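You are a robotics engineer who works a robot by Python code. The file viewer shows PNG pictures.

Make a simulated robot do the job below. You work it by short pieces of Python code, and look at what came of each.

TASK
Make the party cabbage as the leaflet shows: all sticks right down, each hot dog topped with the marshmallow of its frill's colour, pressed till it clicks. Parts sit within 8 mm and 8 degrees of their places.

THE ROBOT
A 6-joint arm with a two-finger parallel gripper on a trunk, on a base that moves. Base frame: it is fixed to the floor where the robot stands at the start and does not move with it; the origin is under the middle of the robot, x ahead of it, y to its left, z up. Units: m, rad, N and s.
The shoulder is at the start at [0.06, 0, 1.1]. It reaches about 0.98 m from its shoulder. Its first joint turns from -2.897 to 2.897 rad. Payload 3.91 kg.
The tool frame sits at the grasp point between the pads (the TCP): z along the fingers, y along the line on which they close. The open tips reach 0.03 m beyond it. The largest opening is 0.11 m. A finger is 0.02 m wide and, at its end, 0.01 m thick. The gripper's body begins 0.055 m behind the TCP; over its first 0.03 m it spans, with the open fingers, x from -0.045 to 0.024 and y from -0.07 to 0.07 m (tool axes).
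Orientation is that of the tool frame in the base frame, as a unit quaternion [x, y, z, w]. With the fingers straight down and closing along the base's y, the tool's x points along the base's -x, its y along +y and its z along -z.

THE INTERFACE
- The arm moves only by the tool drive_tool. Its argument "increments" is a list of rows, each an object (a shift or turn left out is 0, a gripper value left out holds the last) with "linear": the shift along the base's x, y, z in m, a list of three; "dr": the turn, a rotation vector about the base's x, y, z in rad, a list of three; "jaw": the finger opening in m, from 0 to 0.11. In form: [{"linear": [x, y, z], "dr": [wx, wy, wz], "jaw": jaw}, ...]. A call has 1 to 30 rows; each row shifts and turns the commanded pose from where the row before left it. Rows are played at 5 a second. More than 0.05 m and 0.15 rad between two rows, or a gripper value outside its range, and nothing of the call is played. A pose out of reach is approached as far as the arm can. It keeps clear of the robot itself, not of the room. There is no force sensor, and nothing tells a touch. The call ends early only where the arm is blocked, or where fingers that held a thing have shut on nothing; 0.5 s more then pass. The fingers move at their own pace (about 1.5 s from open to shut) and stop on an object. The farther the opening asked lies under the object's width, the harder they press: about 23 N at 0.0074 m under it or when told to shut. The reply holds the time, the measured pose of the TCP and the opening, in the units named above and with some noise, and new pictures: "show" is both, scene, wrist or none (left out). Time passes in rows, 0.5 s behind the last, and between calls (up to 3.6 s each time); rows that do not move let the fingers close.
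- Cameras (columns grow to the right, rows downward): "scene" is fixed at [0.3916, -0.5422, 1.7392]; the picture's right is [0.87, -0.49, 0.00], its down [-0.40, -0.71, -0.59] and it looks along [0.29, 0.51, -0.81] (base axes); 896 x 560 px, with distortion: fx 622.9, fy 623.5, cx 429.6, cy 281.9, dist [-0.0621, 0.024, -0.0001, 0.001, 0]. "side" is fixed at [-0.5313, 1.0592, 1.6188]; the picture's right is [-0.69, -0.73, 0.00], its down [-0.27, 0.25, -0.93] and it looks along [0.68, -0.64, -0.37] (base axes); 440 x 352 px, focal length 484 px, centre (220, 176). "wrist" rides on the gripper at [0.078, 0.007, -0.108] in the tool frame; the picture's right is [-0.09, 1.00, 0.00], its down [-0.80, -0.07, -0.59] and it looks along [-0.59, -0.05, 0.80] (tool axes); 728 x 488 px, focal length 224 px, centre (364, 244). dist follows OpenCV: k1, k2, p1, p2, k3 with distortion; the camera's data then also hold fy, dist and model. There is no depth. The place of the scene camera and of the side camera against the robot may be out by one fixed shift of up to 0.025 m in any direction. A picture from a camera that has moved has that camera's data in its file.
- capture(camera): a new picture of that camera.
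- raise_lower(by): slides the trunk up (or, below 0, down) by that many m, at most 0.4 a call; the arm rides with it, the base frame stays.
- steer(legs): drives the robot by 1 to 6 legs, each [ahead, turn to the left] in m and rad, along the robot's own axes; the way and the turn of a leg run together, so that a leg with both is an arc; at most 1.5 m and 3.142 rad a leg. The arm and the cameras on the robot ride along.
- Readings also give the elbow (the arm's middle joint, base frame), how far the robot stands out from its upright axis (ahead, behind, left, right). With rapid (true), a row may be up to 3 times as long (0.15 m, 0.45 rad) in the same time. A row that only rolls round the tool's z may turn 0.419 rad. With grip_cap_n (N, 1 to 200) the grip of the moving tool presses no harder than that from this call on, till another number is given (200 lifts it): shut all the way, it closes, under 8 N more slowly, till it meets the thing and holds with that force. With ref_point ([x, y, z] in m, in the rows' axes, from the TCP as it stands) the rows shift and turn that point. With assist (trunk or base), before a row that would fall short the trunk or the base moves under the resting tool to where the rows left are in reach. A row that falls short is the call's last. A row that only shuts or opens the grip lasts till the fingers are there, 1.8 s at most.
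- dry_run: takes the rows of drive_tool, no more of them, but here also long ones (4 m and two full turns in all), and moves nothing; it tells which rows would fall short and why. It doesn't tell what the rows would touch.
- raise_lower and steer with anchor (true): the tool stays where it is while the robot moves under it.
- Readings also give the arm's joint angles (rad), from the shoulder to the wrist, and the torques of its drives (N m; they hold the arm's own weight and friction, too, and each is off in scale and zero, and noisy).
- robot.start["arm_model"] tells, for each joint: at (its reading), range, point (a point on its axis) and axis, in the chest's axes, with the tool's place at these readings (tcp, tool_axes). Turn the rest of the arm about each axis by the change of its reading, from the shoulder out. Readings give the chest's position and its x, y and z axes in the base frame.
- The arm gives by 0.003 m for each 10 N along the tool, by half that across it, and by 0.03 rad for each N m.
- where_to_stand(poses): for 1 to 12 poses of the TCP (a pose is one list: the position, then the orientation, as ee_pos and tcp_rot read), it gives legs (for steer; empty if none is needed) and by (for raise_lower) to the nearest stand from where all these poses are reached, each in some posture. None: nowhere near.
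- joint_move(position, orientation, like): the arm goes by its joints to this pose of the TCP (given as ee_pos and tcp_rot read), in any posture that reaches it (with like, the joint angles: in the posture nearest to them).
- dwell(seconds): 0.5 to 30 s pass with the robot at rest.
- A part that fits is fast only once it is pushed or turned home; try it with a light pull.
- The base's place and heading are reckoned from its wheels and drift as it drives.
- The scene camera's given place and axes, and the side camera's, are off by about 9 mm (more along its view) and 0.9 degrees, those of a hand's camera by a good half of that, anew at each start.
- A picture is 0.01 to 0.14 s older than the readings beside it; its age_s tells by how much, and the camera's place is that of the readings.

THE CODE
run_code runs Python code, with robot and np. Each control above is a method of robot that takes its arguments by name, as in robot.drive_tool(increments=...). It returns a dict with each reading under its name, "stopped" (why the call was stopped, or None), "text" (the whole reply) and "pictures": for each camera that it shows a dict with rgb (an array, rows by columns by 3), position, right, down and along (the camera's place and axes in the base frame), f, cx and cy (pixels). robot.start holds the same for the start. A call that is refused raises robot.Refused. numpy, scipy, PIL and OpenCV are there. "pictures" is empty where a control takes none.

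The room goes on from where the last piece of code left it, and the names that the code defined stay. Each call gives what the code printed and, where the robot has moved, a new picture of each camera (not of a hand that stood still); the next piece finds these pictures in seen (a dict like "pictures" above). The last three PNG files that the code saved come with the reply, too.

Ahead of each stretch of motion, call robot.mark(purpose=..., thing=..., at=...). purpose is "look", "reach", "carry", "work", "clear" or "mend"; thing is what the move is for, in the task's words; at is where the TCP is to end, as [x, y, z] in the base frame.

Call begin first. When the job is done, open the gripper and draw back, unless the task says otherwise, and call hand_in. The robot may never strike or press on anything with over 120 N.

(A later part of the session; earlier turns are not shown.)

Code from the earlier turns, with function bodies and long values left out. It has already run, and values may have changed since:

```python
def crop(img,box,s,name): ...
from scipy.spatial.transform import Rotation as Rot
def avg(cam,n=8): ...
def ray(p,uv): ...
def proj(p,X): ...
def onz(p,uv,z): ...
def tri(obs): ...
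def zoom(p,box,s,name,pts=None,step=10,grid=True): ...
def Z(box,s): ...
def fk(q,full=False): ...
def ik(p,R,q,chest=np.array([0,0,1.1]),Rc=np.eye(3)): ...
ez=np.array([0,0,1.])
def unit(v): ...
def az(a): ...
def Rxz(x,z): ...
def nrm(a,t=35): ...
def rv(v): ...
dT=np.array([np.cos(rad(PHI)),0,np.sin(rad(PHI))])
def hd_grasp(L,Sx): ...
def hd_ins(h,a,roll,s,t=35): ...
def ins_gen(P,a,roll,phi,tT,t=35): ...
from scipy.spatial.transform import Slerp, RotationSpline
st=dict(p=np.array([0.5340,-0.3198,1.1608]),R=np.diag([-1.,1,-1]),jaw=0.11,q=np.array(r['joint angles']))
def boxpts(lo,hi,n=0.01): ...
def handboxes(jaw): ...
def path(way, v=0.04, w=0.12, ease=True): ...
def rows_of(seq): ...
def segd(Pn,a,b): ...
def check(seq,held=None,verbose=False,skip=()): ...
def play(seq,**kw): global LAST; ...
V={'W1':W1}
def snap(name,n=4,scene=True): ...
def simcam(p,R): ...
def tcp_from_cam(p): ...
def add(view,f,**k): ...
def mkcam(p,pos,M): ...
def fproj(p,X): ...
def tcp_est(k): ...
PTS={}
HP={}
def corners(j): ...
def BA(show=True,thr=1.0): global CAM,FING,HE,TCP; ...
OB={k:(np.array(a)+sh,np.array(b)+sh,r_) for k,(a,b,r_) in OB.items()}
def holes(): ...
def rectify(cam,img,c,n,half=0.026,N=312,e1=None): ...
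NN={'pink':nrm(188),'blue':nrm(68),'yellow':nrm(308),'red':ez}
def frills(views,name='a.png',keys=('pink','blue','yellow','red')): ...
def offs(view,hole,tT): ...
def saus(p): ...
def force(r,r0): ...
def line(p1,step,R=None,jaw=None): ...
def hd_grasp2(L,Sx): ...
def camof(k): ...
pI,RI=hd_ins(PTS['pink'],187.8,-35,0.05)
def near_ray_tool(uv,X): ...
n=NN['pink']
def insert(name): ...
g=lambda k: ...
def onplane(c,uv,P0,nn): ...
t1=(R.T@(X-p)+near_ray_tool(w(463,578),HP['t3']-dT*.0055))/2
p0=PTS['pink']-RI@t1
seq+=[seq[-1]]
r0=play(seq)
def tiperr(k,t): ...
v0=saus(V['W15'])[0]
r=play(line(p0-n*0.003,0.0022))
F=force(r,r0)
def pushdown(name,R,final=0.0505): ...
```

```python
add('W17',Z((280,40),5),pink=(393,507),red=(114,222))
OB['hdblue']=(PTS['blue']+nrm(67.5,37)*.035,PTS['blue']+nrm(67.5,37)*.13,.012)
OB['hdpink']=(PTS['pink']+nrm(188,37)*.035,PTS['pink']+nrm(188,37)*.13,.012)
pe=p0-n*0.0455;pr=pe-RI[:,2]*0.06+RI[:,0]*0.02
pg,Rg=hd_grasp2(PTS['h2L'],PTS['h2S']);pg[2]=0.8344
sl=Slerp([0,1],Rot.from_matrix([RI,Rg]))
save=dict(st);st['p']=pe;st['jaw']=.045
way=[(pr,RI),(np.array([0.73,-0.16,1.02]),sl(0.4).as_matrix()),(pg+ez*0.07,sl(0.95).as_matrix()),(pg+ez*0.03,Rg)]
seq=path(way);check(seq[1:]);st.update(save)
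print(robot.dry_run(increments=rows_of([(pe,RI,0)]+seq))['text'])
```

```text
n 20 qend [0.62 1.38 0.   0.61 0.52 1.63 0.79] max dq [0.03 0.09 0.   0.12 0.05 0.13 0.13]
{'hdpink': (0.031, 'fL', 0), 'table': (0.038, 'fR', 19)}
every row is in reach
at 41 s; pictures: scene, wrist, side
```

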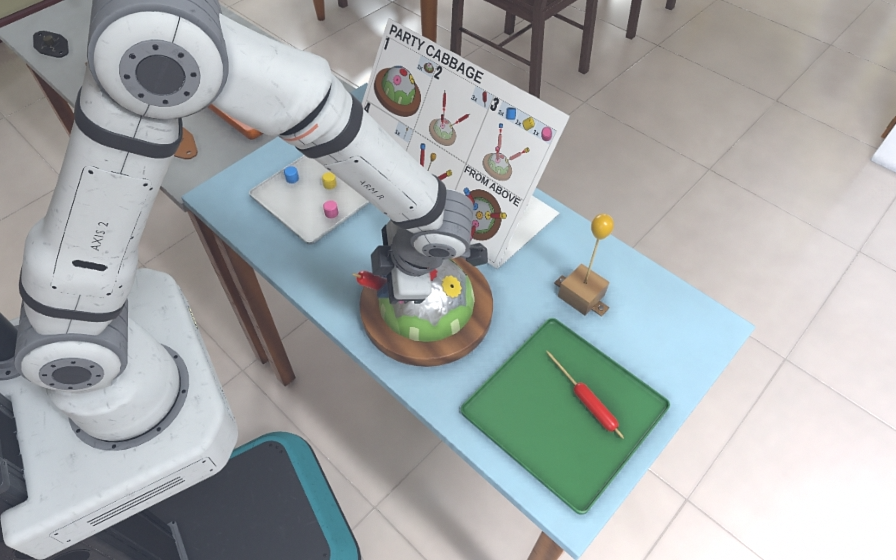

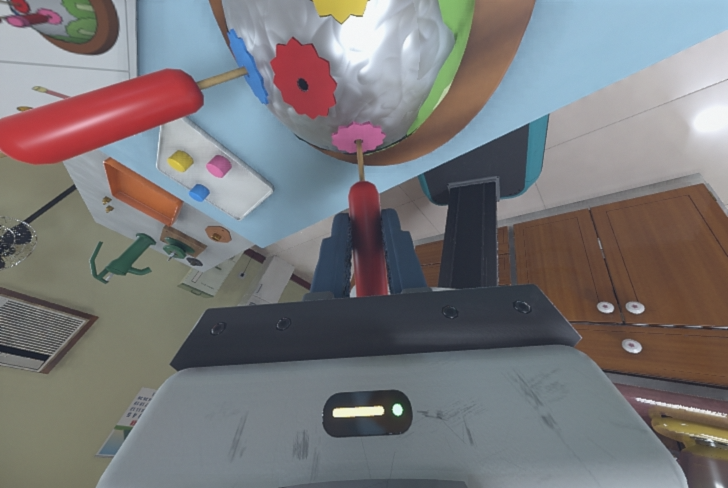

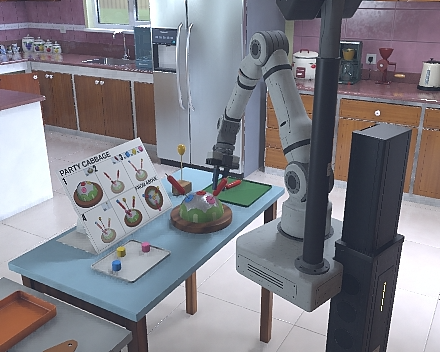

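```python
robot.mark(purpose='clear',thing='hot dog',at=[float(x) for x in pr])
play([(pe,RI,0.0),(pe,RI,0.045)]+[(pe+(pr-pe)*f,RI,0.045) for f in(0.25,0.65,1)]);snap('W18',3)
robot.mark(purpose='reach',thing='hot dog',at=[float(x) for x in pg])
play(path(way[1:]));snap('W19',3)
zoom(V['W18'],(100,0,460,300),4,'a.png',step=20)
zoom(V['W19'],(280,60,460,300),4,'b.png',step=20)
zoom(V['dW19'],(150,150,260,220),11,'c.png')
print({k:fproj(camof('W19'),PTS[k]).round(1) for k in('h2L','h2a')})
```

```text
t 42.9 cmd [ 0.6572 -0.0513  1.0106] err mm [ 0.7 -0.8  0.5] mrad [4.7 2.6 3.7] jaw 0.0452 stopped None 
  q [0.286, 0.457, 0.0, 1.948, 0.393, 1.112, 2.934] tau [-1.17, -18.51, 0.69, -7.04, 0.32, 0.46, -0.03] chest [0.173, 0.001, 1.0996]
t 47.2 cmd [ 0.837  -0.3055  0.8644] err mm [-1.2 -0.5 -0.2] mrad [5.3 0.  1.6] jaw 0.0452 stopped None 
  q [0.621, 1.375, 0.0, 0.625, 0.524, 1.627, 0.777] tau [-1.12, -31.77, 0.77, -7.97, 0.71, 0.51, 0.05] chest [0.1731, 0.0007, 1.0997]
{'h2L': array([358.1, 101.7]), 'h2a': array([365.5, 187.3])}
at 47 s; pictures: scene, wrist, side, a.png, b.png, c.png
```

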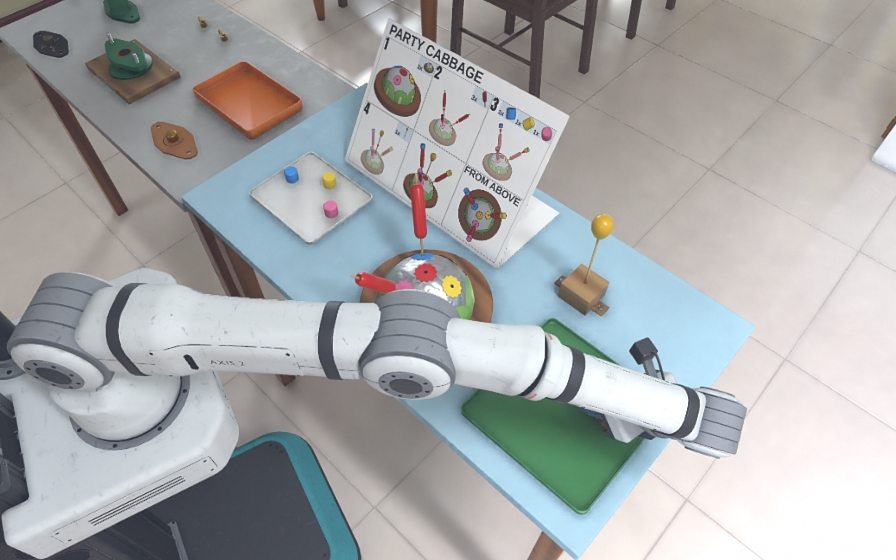

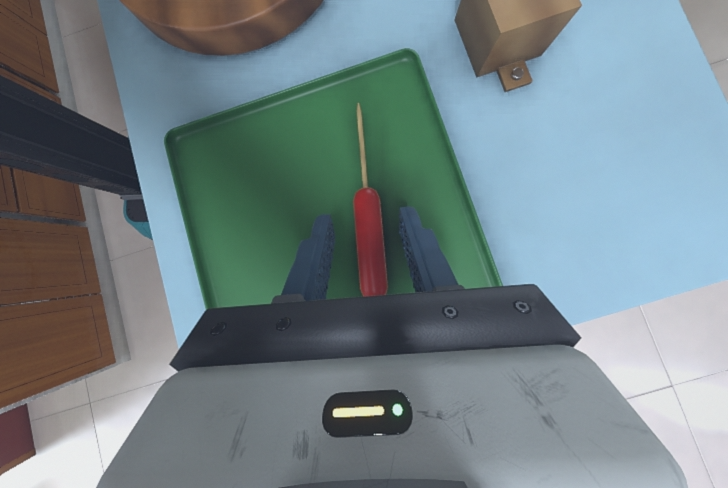

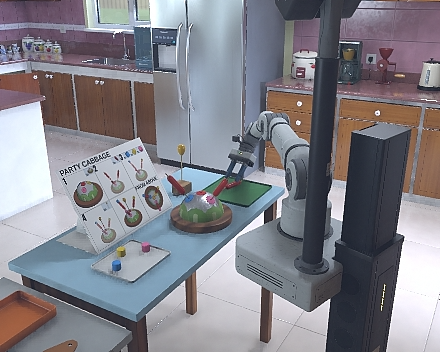

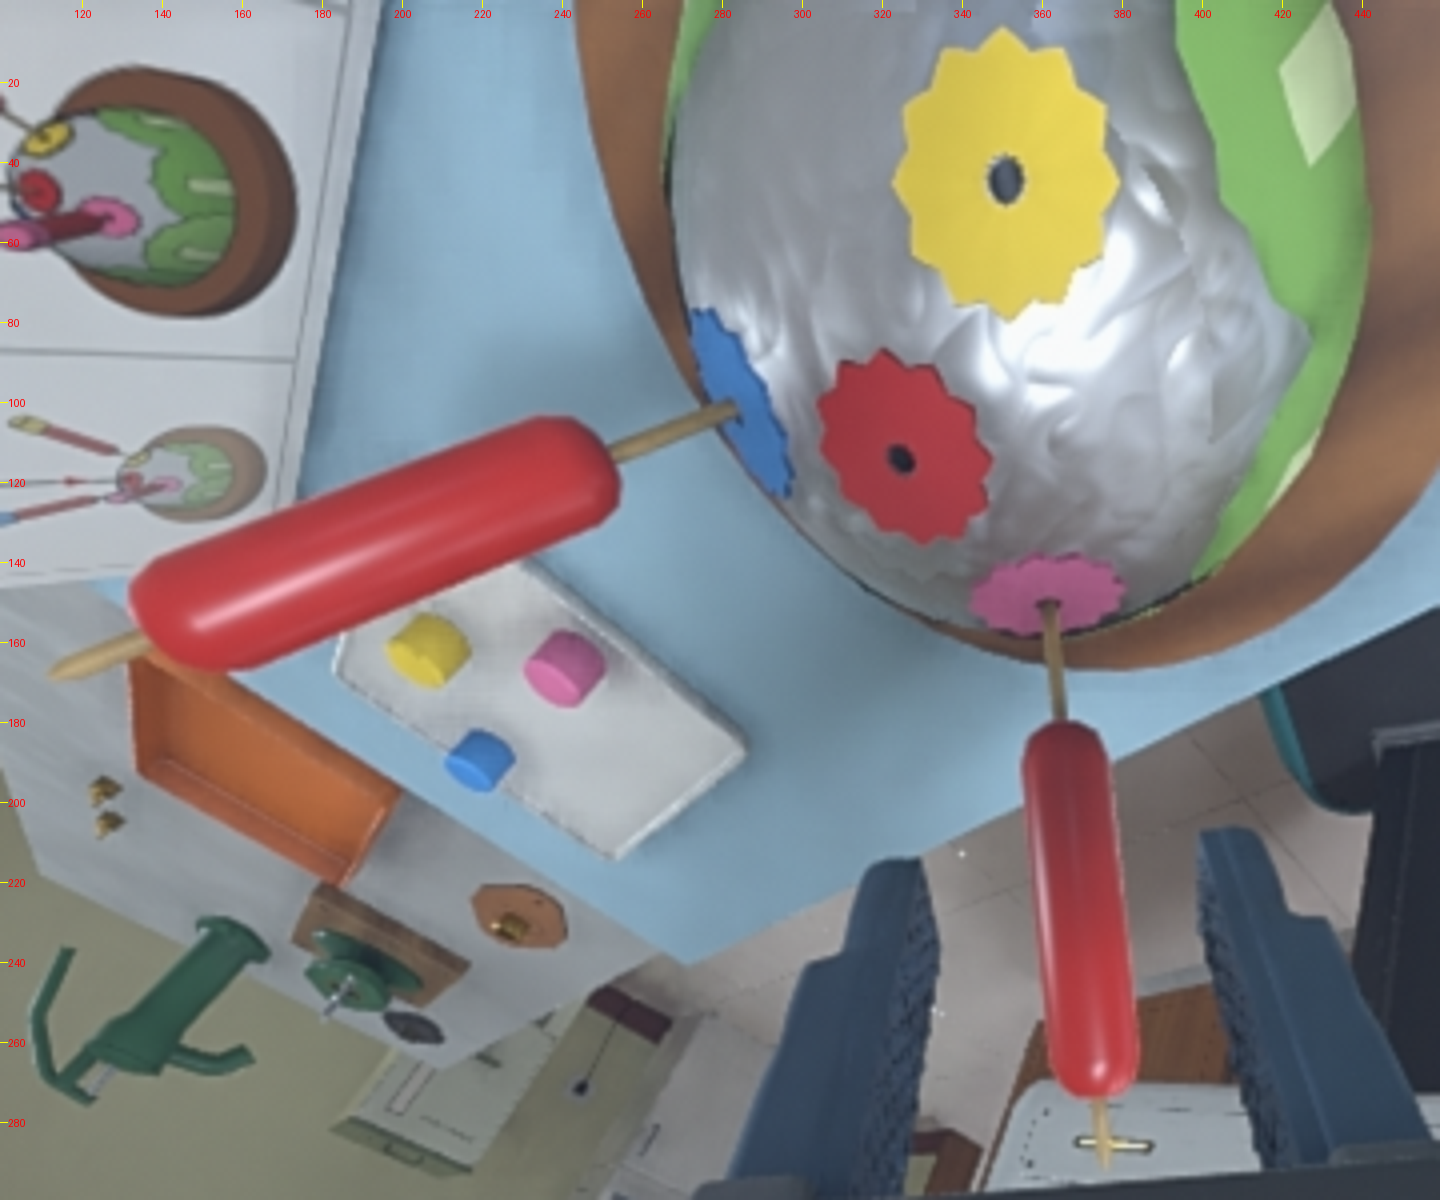

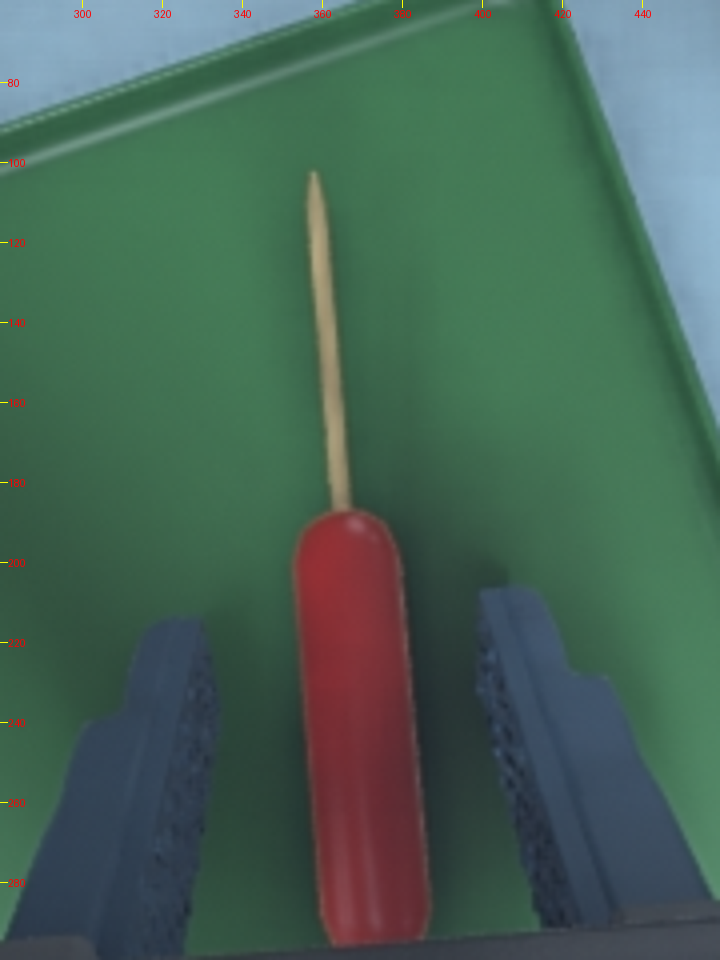

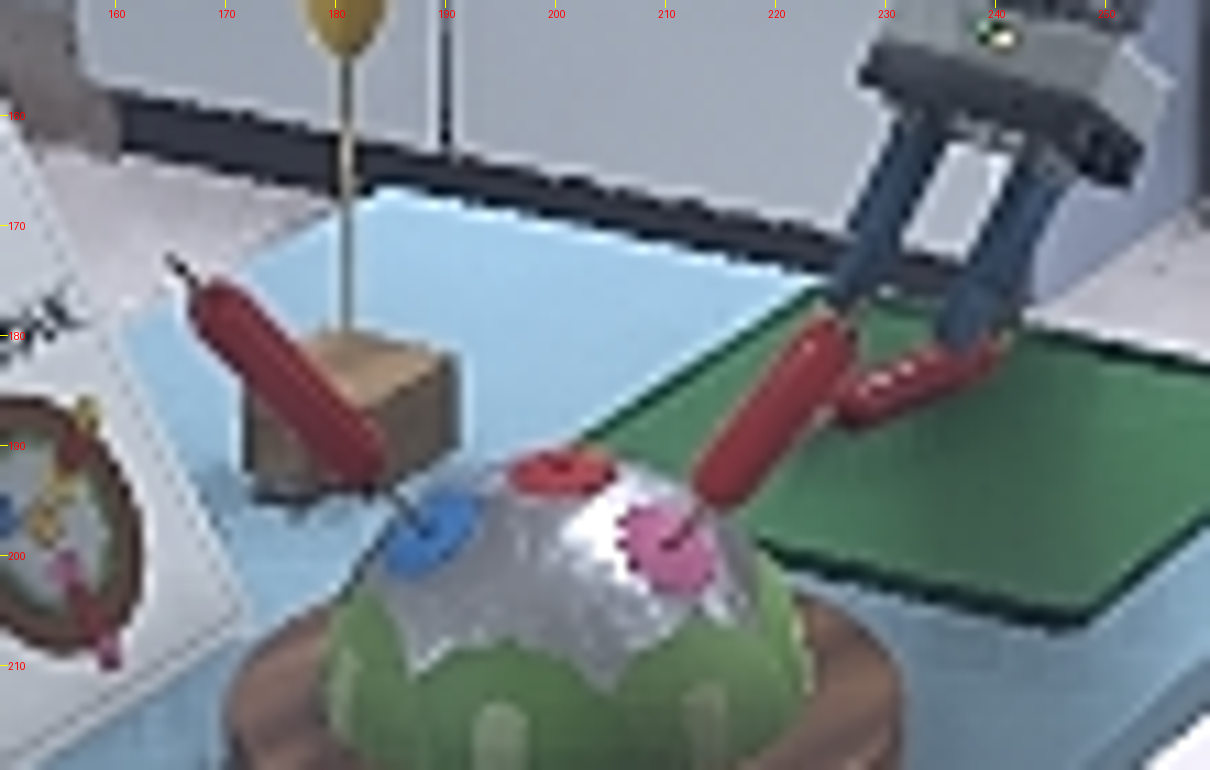

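```python
add('W18',Z((100,0),4),yellow=(1006,180),red=(901,459),pink=(1048,605),blue=(735,410),bS=(47,678),pS=(1106,1172))
add('W19',Z((280,60),4),h2L=(313,170),h2a=(341,511))
play(path([(pg,Rg,0.034)],v=0.015)+[(pg,Rg,0.0)]);snap('W20');print(saus(V['W20']))
import scipy.optimize as so
WARM={}
def least_squares(f,x0,**k):
    if 'x' in WARM: x0=x0.copy();x0[:22]=WARM['x']
    s=so.least_squares(f,x0,loss='soft_l1',f_scale=2,x_scale='jac',ftol=1e-7,max_nfev=40);WARM['x']=s.x[:22].copy();print('nfev',s.nfev,'cost',round(s.cost,1));return s
BA(['red','pink','blue','yellow','bS','t3','h2L'],thr=1.3);holes()
tipT=HP['t3'].copy()
pI,RI=hd_ins(PTS['yellow'],307.9,0,0.045);pJ,_=hd_ins(PTS['yellow'],307.9,0,0.014);pK,_=hd_ins(PTS['yellow'],307.9,0,0.005)
sl=Slerp([0,1],Rot.from_matrix([Rg,RI]))
way=[(pg+ez*0.05,Rg),(np.array([0.815,-0.21,1.0]),sl(0.55).as_matrix()),(pI,RI),(pJ,RI)]
seq=path(way)+[((pJ+2*pK)/3,RI,0.),(pK,RI,0.)];check(seq,(tipT,tipT-dT*.183,.003))
print([float(round(np.linalg.norm(p+R@tipT-(PTS['red']-ez*.08))-.08,3)) for p,R,j in seq])
pF,_=hd_ins(PTS['yellow'],307.9,0,-0.05);check([(pK,RI,0),(pF,RI,0.045)])
zoom(V['W20'],(320,40,390,110),14,'a.png');zoom(V['sW20'],(340,250,420,310),12,'b.png')
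```

```text
t 48.9 cmd [ 0.837  -0.3055  0.8344] err mm [-0.5 -0.3 -0.5] mrad [ 2.6  0.9 -1. ] jaw 0.0202 stopped None 
  q [0.62, 1.442, 0.0, 0.567, 0.522, 1.62, 0.777] tau [-1.03, -32.07, 0.5, -7.89, 0.68, 0.6, -0.03] chest [0.1732, 0.0008, 1.0997]
(np.float64(173.97), (np.int64(348), np.int64(377)))
nfev 28 cost 60.8
rms 0.39 he [  3.   -2.2   2.4 -13.2   2.3  10. ] +- [0.4 0.3 0.5 1.4 1.7 1.3] 
sc [ 24.    6.8 -31.8   8.3   4.7  -2.2] sd [  8.2  -4.8 -10.4  -0.1  -0.    1.1] fing [ 0.0003 -0.0015 -0.4848 -0.4408]
[('fing0', 'W2', [1.0, 1.9]), ('fing0', 'W2', [-0.9, 3.1]), ('fing0', 'W3', [1.7, -1.9]), ('fing0', 'W3', [-1.3, -0.2])]
red [ 0.7012 -0.0007  0.9083] [0.2 0.4 0.7]
pink [ 0.6557 -0.007   0.8942] [0.3 0.4 0.6]
blue [0.7188 0.0422 0.8938] [0.3 0.4 0.7]
yellow [ 0.7294 -0.037   0.8939] [0.3 0.3 0.7]
h2L [ 0.828  -0.1787  0.815 ] [0.4 0.4 0.7]
bS [0.7513 0.1191 1.0028] [0.4 1.1 0.7]
t3 [0.0849 0.0004 0.0952] [0.3 0.3 0.9]
{'W16': [-0.7, 0.4, 0.3, 0.3, 0.3, 0.2], 'W17': [0.5, 0.1, 0.0, 0.0, -0.2, 0.0], 'W18': [0.4, -0.2, -0.2, -0.0, -0.5, 0.2], 'W19': [0.1, 0.1, 0.1, 0.1, -0.0, 0.0]}
pink [ 0.6557 -0.007   0.8942] r 0.0459 az 187.9 dz -0.0141 tilt if on sphere 34.2
blue [0.7188 0.0422 0.8938] r 0.0464 az 67.7 dz -0.0145 tilt if on sphere 34.8
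yellow [ 0.7294 -0.037   0.8939] r 0.046 az 307.8 dz -0.0144 tilt if on sphere 34.8
[ 0.0001  0.0001 -0.0144]
n 16 qend [ 0.09  0.46  0.    1.88 -0.32  0.64  1.07] max dq [0.07 0.12 0.   0.15 0.13 0.11 0.1 ]
{'cabbage': (0.002, 'held', 15), 'table': (0.024, 'fL', 0)}
[0.14, 0.142, 0.141, 0.133, 0.121, 0.108, 0.096, 0.086, 0.076, 0.066, 0.057, 0.048, 0.03, 0.014, 0.008, 0.005]
n 2 qend [ 0.04  0.5   0.    1.98 -0.4   0.53  1.21] max dq [0.53 0.98 0.   1.32 0.84 0.98 0.29]
{'cabbage': (0.051, 'fR', 1)}
at 49 s; pictures: scene, wrist, side, a.png, b.png
```

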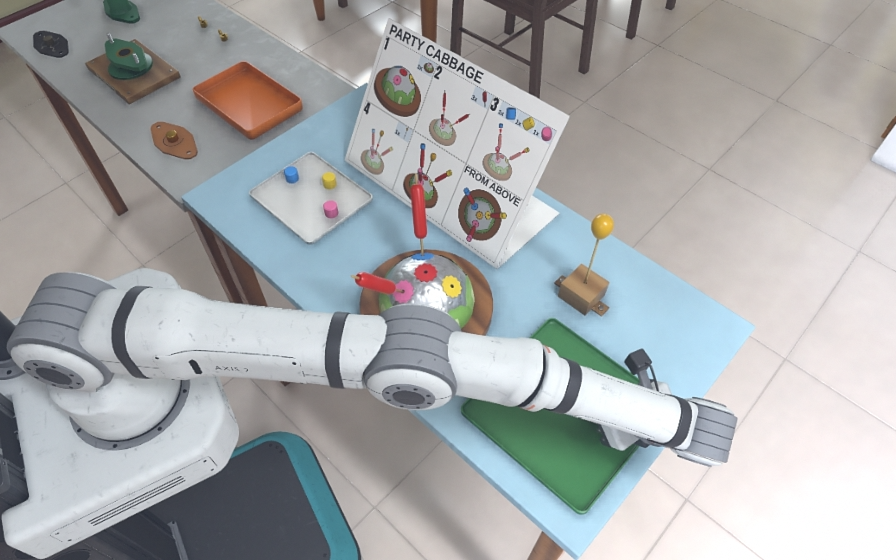

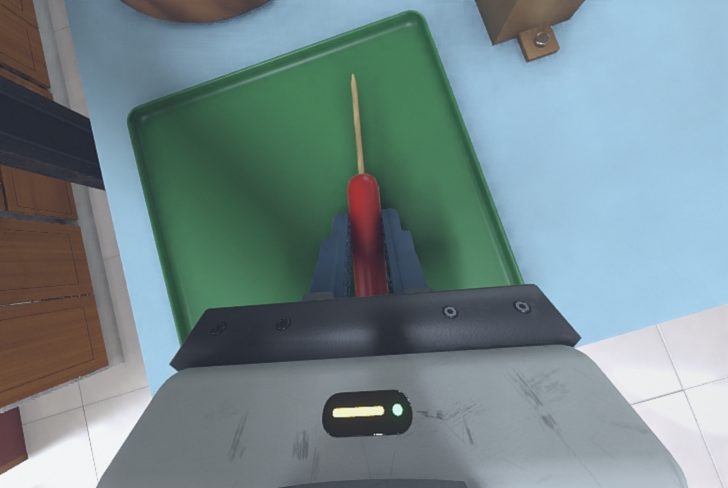

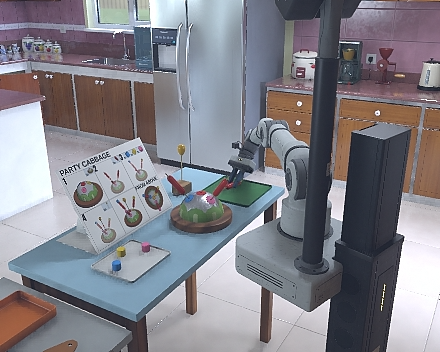

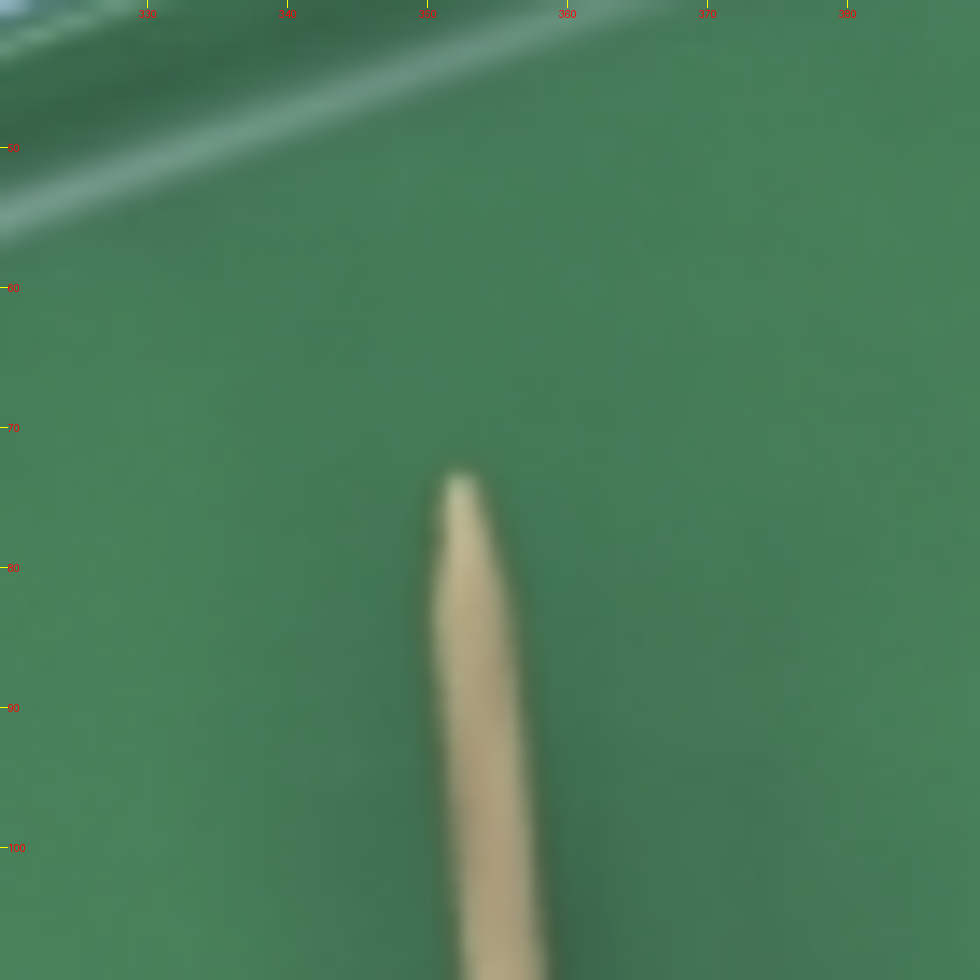

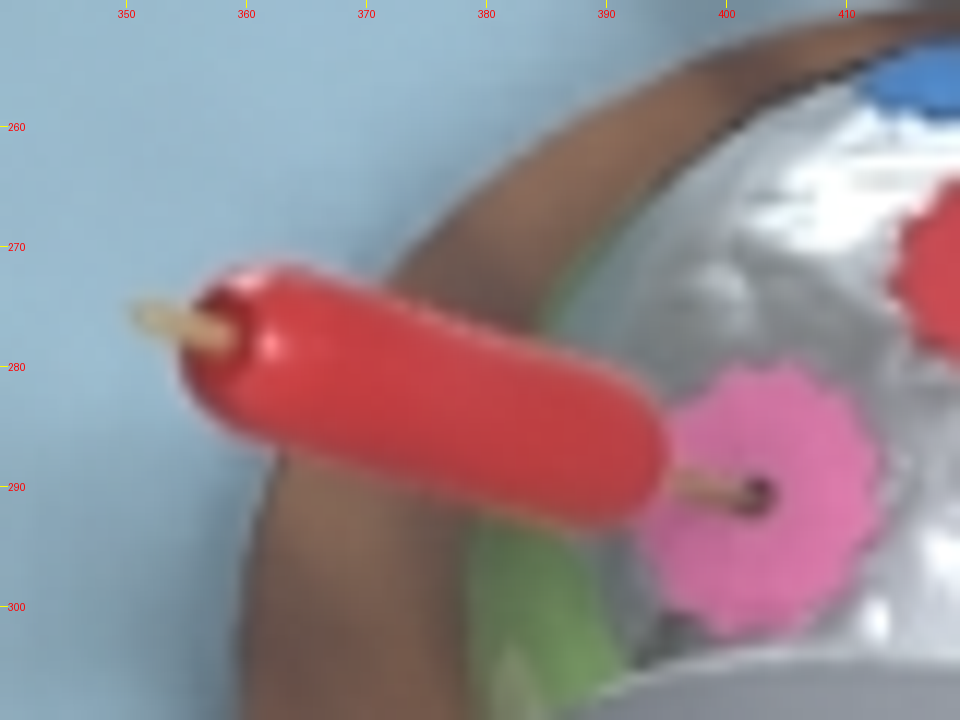

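```python
add('SC',Z((340,250),12),pS=(131,311))
uv=Z((320,40),14)(459,466);p,R=tcp_est('W20');ta=R.T@(onz(camof('W20'),uv,PTS['h2L'][2])-p);tb=near_ray_tool(uv,HP['t3']+dT*.0004);print(ta,tb)
t2=(ta+tb)/2;tipT=t2.copy()
pI,RI=hd_ins(PTS['yellow'],307.9,0,0.045);pJ,_=hd_ins(PTS['yellow'],307.9,0,0.016);pK,_=hd_ins(PTS['yellow'],307.9,0,0.005);n=NN['yellow']
way=[(pg+ez*0.05,Rg),(np.array([0.815,-0.21,1.0]),sl(0.55).as_matrix()),(pI,RI),(pJ,RI)]
seq=path(way)+[(pK+n*0.005,RI,0.),(pK+n*0.0015,RI,0.),(pK,RI,0.)]
robot.mark(purpose='carry',thing='hot dog',at=[float(x) for x in pF])
r0=play(seq);snap('W21');tiperr('W21',t2);print(saus(V['W21']),fproj(camof('W21'),PTS['yellow']))
zoom(V['W21'],(320,30,390,100),14,'a.png')
zoom(V['sW21'],(420,250,490,310),14,'b.png')
```

```text
[ 0.0853 -0.      0.0954] [ 0.0853 -0.0001  0.0954]
t 52.5 cmd [ 0.7666 -0.0848  1.0123] err mm [-0.8 -2.3 -0.3] mrad [5.2 0.3 1.3] jaw 0.0202 stopped None 
  q [0.087, 0.459, 0.0, 1.885, -0.316, 0.642, 1.058] tau [-0.8, -20.14, 0.86, -7.68, -0.04, -0.1, -0.06] chest [0.1733, 0.0008, 1.0997]
W21 tip err cam [-0.8 -1.8  0.3] fk [-0.7  1.   0.1] read [-0.9 -1.8 -0. ]
(np.float64(174.21), (np.int64(350), np.int64(377))) [354.0454  64.3151]
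at 52 s; pictures: scene, wrist, side, a.png, b.png
```

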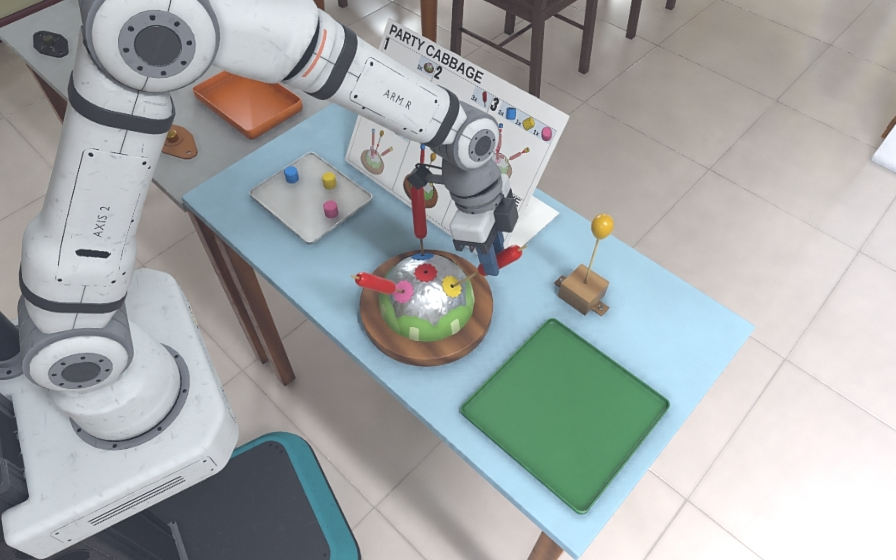

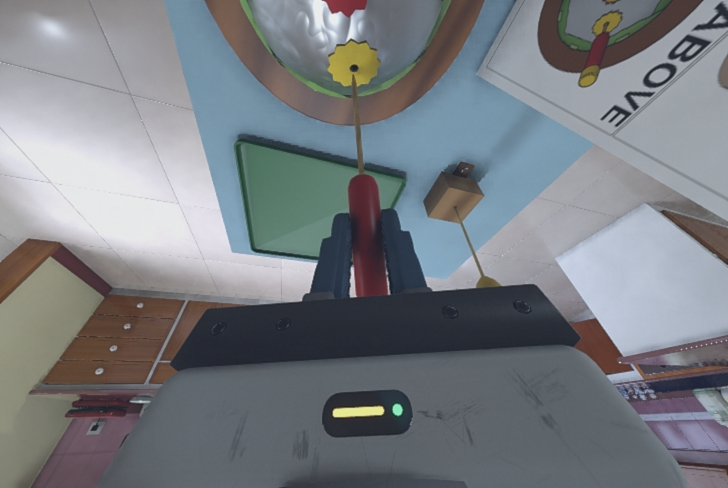

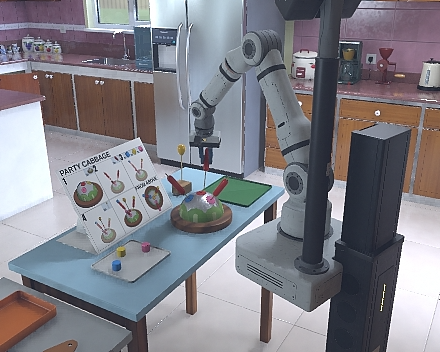

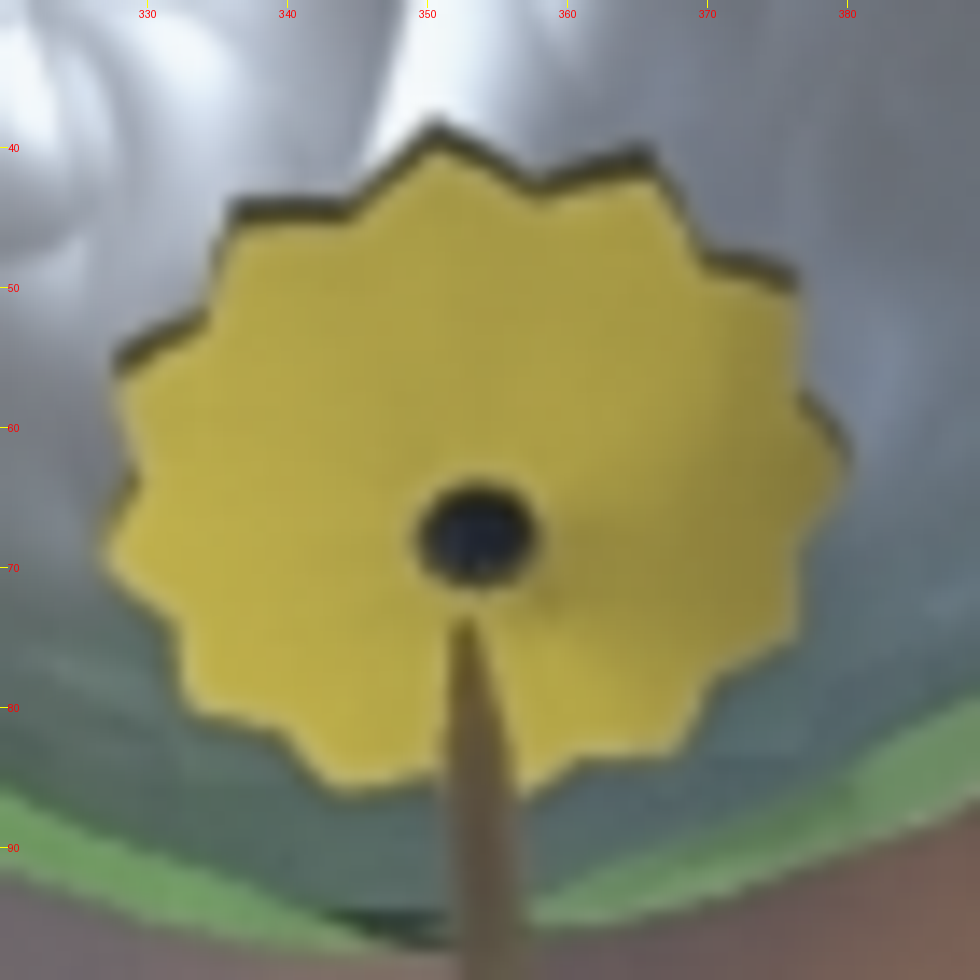

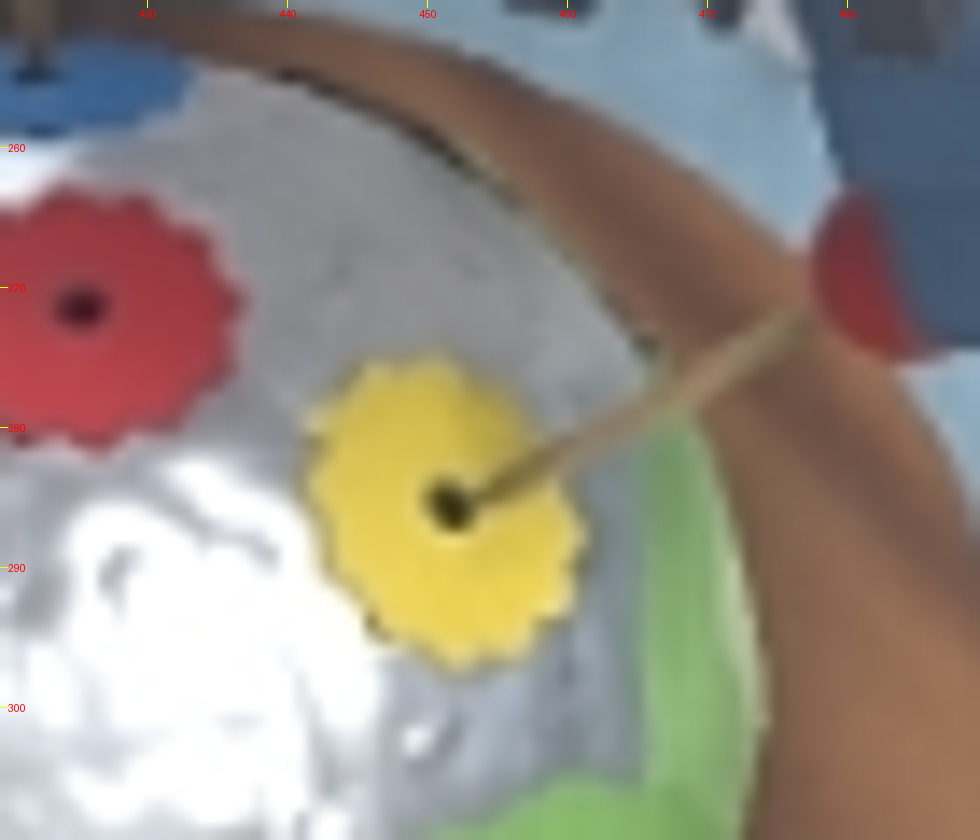

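```python
LOADED={'W9','W14','W17'}
def tcp_est(k):
    p,R=tcp_from_cam(V[k])
    if k=='W0': return p,R
    rd=V[k]['read'];pf,Rf=fk(np.array(rd['joint angles']));Rc=Rot.from_matrix(np.array(rd['chest axes']).T).as_matrix();pf=Rc@pf+np.array(rd['chest position']);Rf=Rc@Rf
    cm=V[k]['cmd'];wt=np.array([.6,.6,1,0 if k in LOADED else 1.2])
    return np.average([p,rd['ee_pos'],pf-FKB,cm['p']],0,wt),Rot.from_matrix([R,Rot.from_quat(rd['tcp_rot']).as_matrix(),Rf,cm['R']]).mean(wt).as_matrix()
ks=[k for k in V if k[0]=='W' and k not in LOADED and k!='W0']
A=np.array([fk(np.array(V[k]['read']['joint angles']))[0]+V[k]['read']['chest position']-V[k]['cmd']['p'] for k in ks]);B=np.array([V[k]['read']['ee_pos']-V[k]['cmd']['p'] for k in ks]);C=np.array([tcp_from_cam(V[k])[0]-V[k]['cmd']['p'] for k in ks])
print('fk',A.mean(0)*1e3,A.std(0)*1e3,'read',B.mean(0)*1e3,B.std(0)*1e3,'cam',C.mean(0)*1e3,C.std(0)*1e3,(A-B).std(0)*1e3,(C-B).std(0)*1e3);FKB=A.mean(0)
w=Z((320,30),14);s_=Z((420,250),14);h=PTS['yellow'];c=camof('W21');a_,b_=s_(800,328),s_(490,497);nl=unit([-(a_-b_)[1],(a_-b_)[0]])
def res(d): # d = tip - hole
    return np.r_[((fproj(c,h+d)-fproj(c,h))-(w(465,614)-w(478,535)))/.3,((fproj(CAM['SC'],h+d)-fproj(CAM['SC'],h))-(b_-s_(448,504)))@nl/.25,(d@n-0.005)/.001]
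d=so.least_squares(res,np.zeros(3)).x;s=d@n;e=-(d-s*n);print('gap',s,'corr',e*1e3,'tool y',e@RI[:,1]*1e3)
add('W21',w,yellow=(478,535))
assert np.linalg.norm(e)<0.002
p0=st['p']+e*0.9-n*s
robot.mark(purpose='work',thing='hot dog',at=[float(x) for x in p0-n*0.046])
r=play([(p0+n*x,RI,0.) for x in(0.003,0.001,-0.001,-0.003)],show='wrist');F=force(r,r0);print(F.round(1))
zoom(r['pictures']['wrist'],(320,40,390,110),14,'a.png')
if np.linalg.norm(F)<3:
    pushdown('W22',RI);LOADED.add('W22');print(saus(V['W22']));zoom(V['W22'],(280,40,440,240),5,'b.png')
```

```text
fk [0.2    0.3176 0.0147] [0.8048 0.8079 0.7433] read [-0.1243 -0.4251  0.0313] [0.8597 0.9238 0.5615] cam [-0.0143 -0.0644 -0.4777] [0.8625 1.1144 0.9934] [0.6124 0.9414 0.6583] [0.9445 1.1416 0.9329]
gap 0.0033889783384285724 corr [0.3653 1.2777 0.5476] tool y 1.0731271133638052
t 53.5 cmd [ 0.7647 -0.0808  1.0075] err mm [-2.   0.2 -0. ] mrad [3.4 1.2 1.1] jaw 0.0202 stopped None 
  q [0.08, 0.461, 0.0, 1.897, -0.323, 0.63, 1.075] tau [-1.27, -20.53, 0.69, -7.58, -0.1, -0.11, -0.04] chest [0.1732, 0.001, 1.0997]
[-0.2  0.4  0.6]
t 54.4 cmd [ 0.7615 -0.0767  1.0001] err mm [-0.9 -0.8  0.5] mrad [3.4 1.2 1.1] jaw 0.0202 stopped None 
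  q [0.072, 0.468, 0.0, 1.911, -0.333, 0.613, 1.096] tau [-1.18, -20.11, 0.6, -7.38, -0.08, -0.12, -0.06] chest [0.1732, 0.0009, 1.0997]
[-0.1  0.3 -0.3]
t 56.3 cmd [ 0.7479 -0.0593  0.9686] err mm [ 0.8 -0.7  3.1] mrad [-0.4 -1.4  2.9] jaw 0.0202 stopped None 
  q [0.038, 0.49, 0.0, 1.976, -0.394, 0.538, 1.196] tau [-2.56, -15.24, 0.67, -3.08, 0.8, 0.27, -0.01] chest [0.1729, 0.0007, 1.0998]
F [-2.9  4.6 -9.5] axial 10.9 depth 0.0487
(np.float64(174.74), (np.int64(349), np.int64(376)))
at 56 s; pictures: scene, wrist, side, a.png, b.png
```

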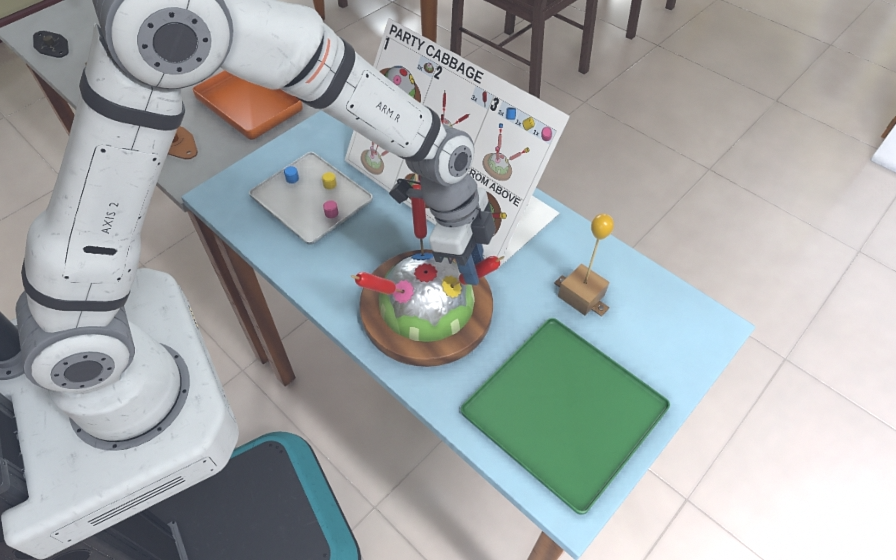

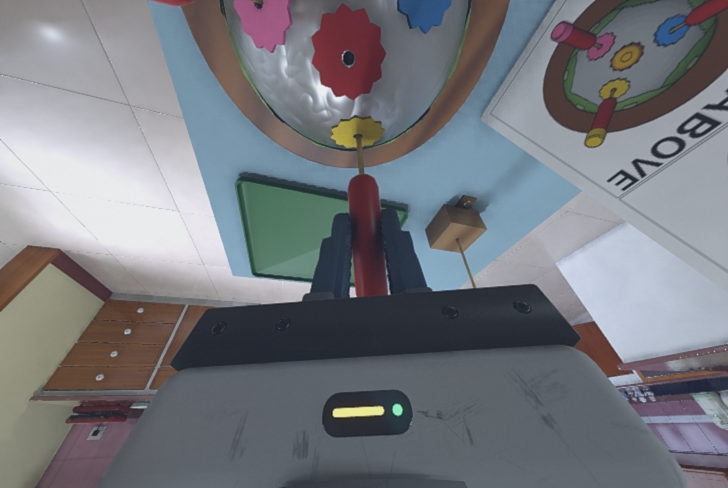

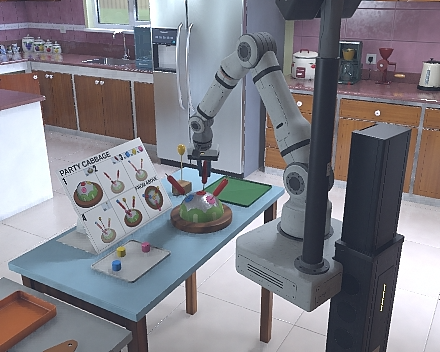

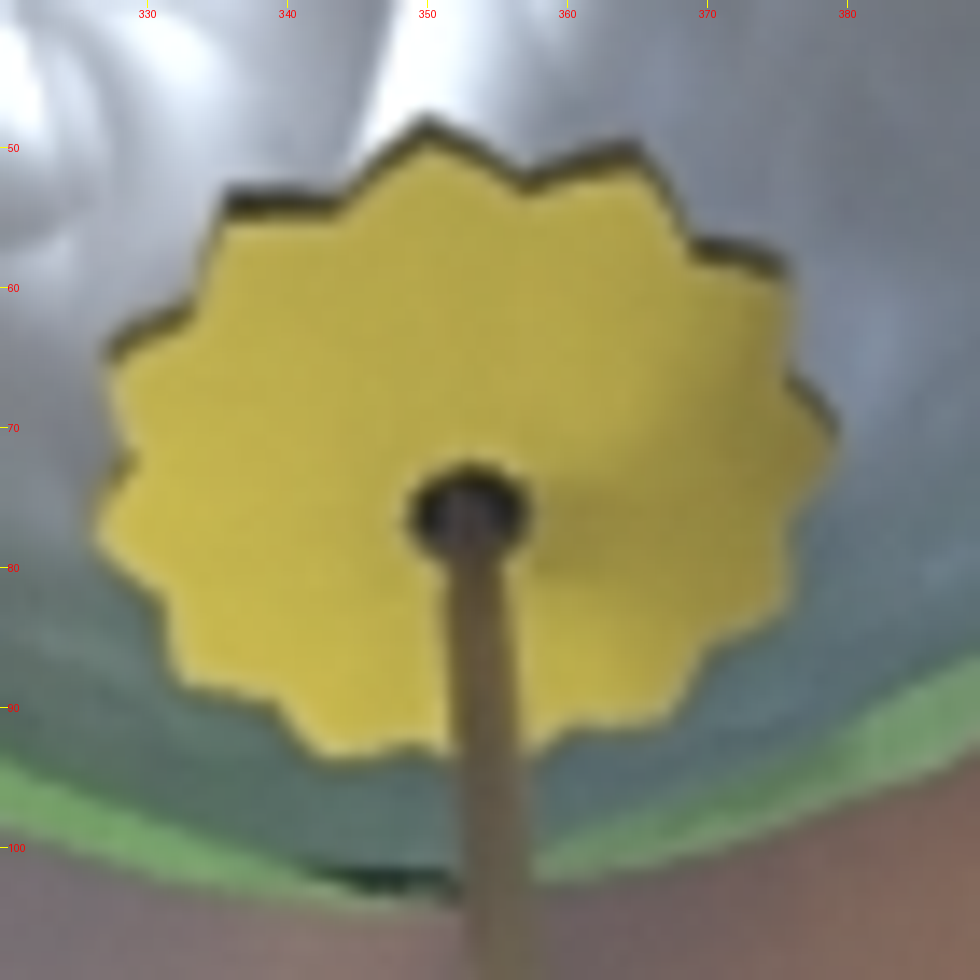

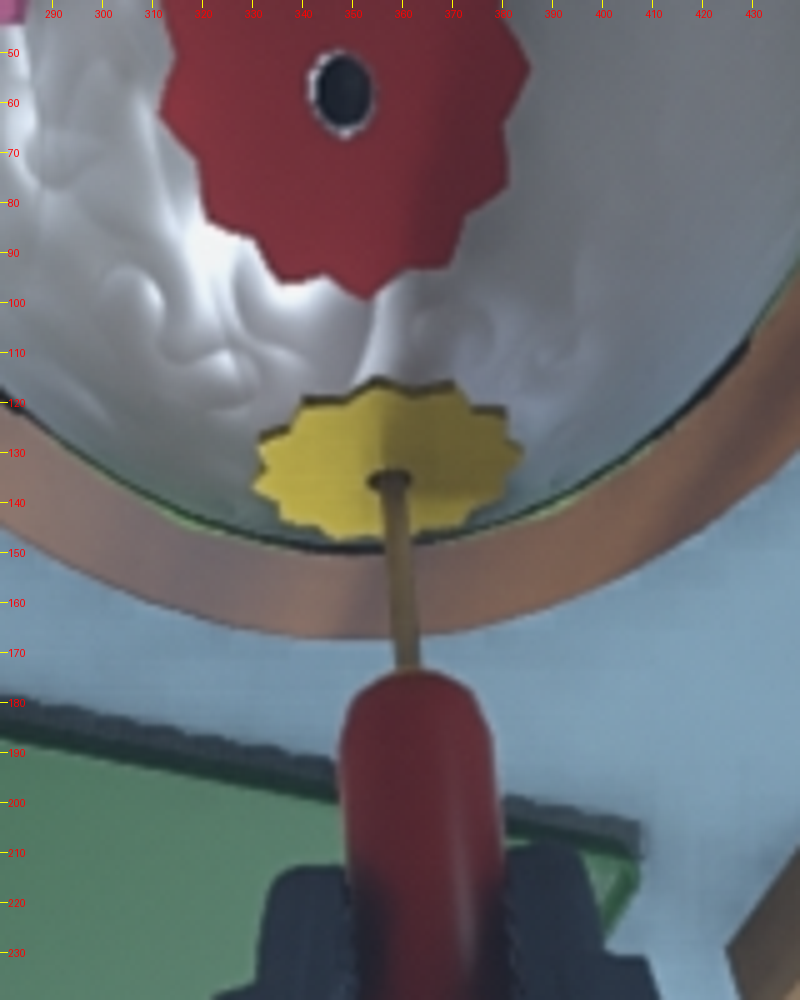

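```python
add('W22',Z((280,40),5),yellow=(389,481),red=(343,94))
OB['hdyellow']=(PTS['yellow']+nrm(308,37)*.035,PTS['yellow']+nrm(308,37)*.13,.012)
pe=p0-n*0.0475;pr=pe-RI[:,2]*0.065+RI[:,0]*0.012
robot.mark(purpose='clear',thing='hot dog',at=[float(x) for x in pr])
play([(pe,RI,0.0),(pe,RI,0.05)]+[(pe+(pr-pe)*f,RI,0.05) for f in(0.25,0.65,1)]);snap('W23',3)
zoom(V['W23'],(200,0,560,300),4,'a.png',step=20)
BA(['mP','mY','mB','pS','bS','tabNR'],thr=1.5)
def cyl(top,ax,rr,hh,N=40):
    e1=unit(np.cross(ax,[0.3,1,0.1]));e2=np.cross(ax,e1);a=np.linspace(0,2*np.pi,N,endpoint=False);c=np.outer(np.cos(a),e1)*rr+np.outer(np.sin(a),e2)*rr
    return np.vstack([top+c,top+c+ax*hh])
M=np.vstack([cyl(PTS[k],-ez,.014,.024,24) for k in('mP','mY','mB')])
zoom(V['W7'],(440,170,510,245),13,'b.png',pts=fproj(CAM['W7'],M))
zoom(V['SC'],(275,160,345,225),13,'c.png',pts=fproj(CAM['SC'],M))
```

```text
t 58.4 cmd [ 0.7315 -0.0382  1.0307] err mm [-1.8  1.1  0.3] mrad [-7.7 -2.2  4.2] jaw 0.0502 stopped None 
  q [-0.012, 0.353, 0.0, 1.995, -0.351, 0.663, 1.183] tau [-0.88, -17.41, 0.63, -7.78, 0.01, 0.03, -0.04] chest [0.1732, 0.0008, 1.0996]
nfev 11 cost 58.5
rms 0.37 he [  2.8  -2.3   2.2 -12.9   2.8   9.6] +- [0.3 0.3 0.5 1.4 1.7 1.3] 
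sc [ 24.2   7.3 -31.4   8.    5.   -2.6] sd [  8.5  -4.5 -10.7  -0.1  -0.2   0.9] fing [ 0.0002 -0.0019 -0.4713 -0.4638]
[('fing0', 'W2', [1.0, 1.7]), ('fing0', 'W2', [-0.6, 3.0]), ('fing0', 'W3', [1.7, -2.1])]
tabNR [ 0.684  -0.4608  0.7976] [0.8 0.9 0.9]
mB [0.6177 0.4142 0.8281] [0.8 1.5 1. ]
mY [0.6786 0.3601 0.8282] [0.8 1.4 1. ]
mP [0.6485 0.2858 0.8282] [0.6 1.2 1. ]
bS [0.7514 0.1191 1.003 ] [0.4 1.  0.7]
pS [ 0.5724 -0.0169  1.0031] [0.7 0.7 0.8]
{'W18': [0.3, -0.1, -0.3, 0.1, -0.5, 0.5], 'W19': [-0.2, -0.0, 0.0, 0.0, 0.1, 0.2], 'W21': [-0.8, 0.6, -0.2, 0.3, 0.4, 0.1], 'W22': [0.3, -0.7, 0.1, -0.2, -0.0, 0.1]}
at 58 s; pictures: scene, wrist, side, a.png, b.png, c.png
```

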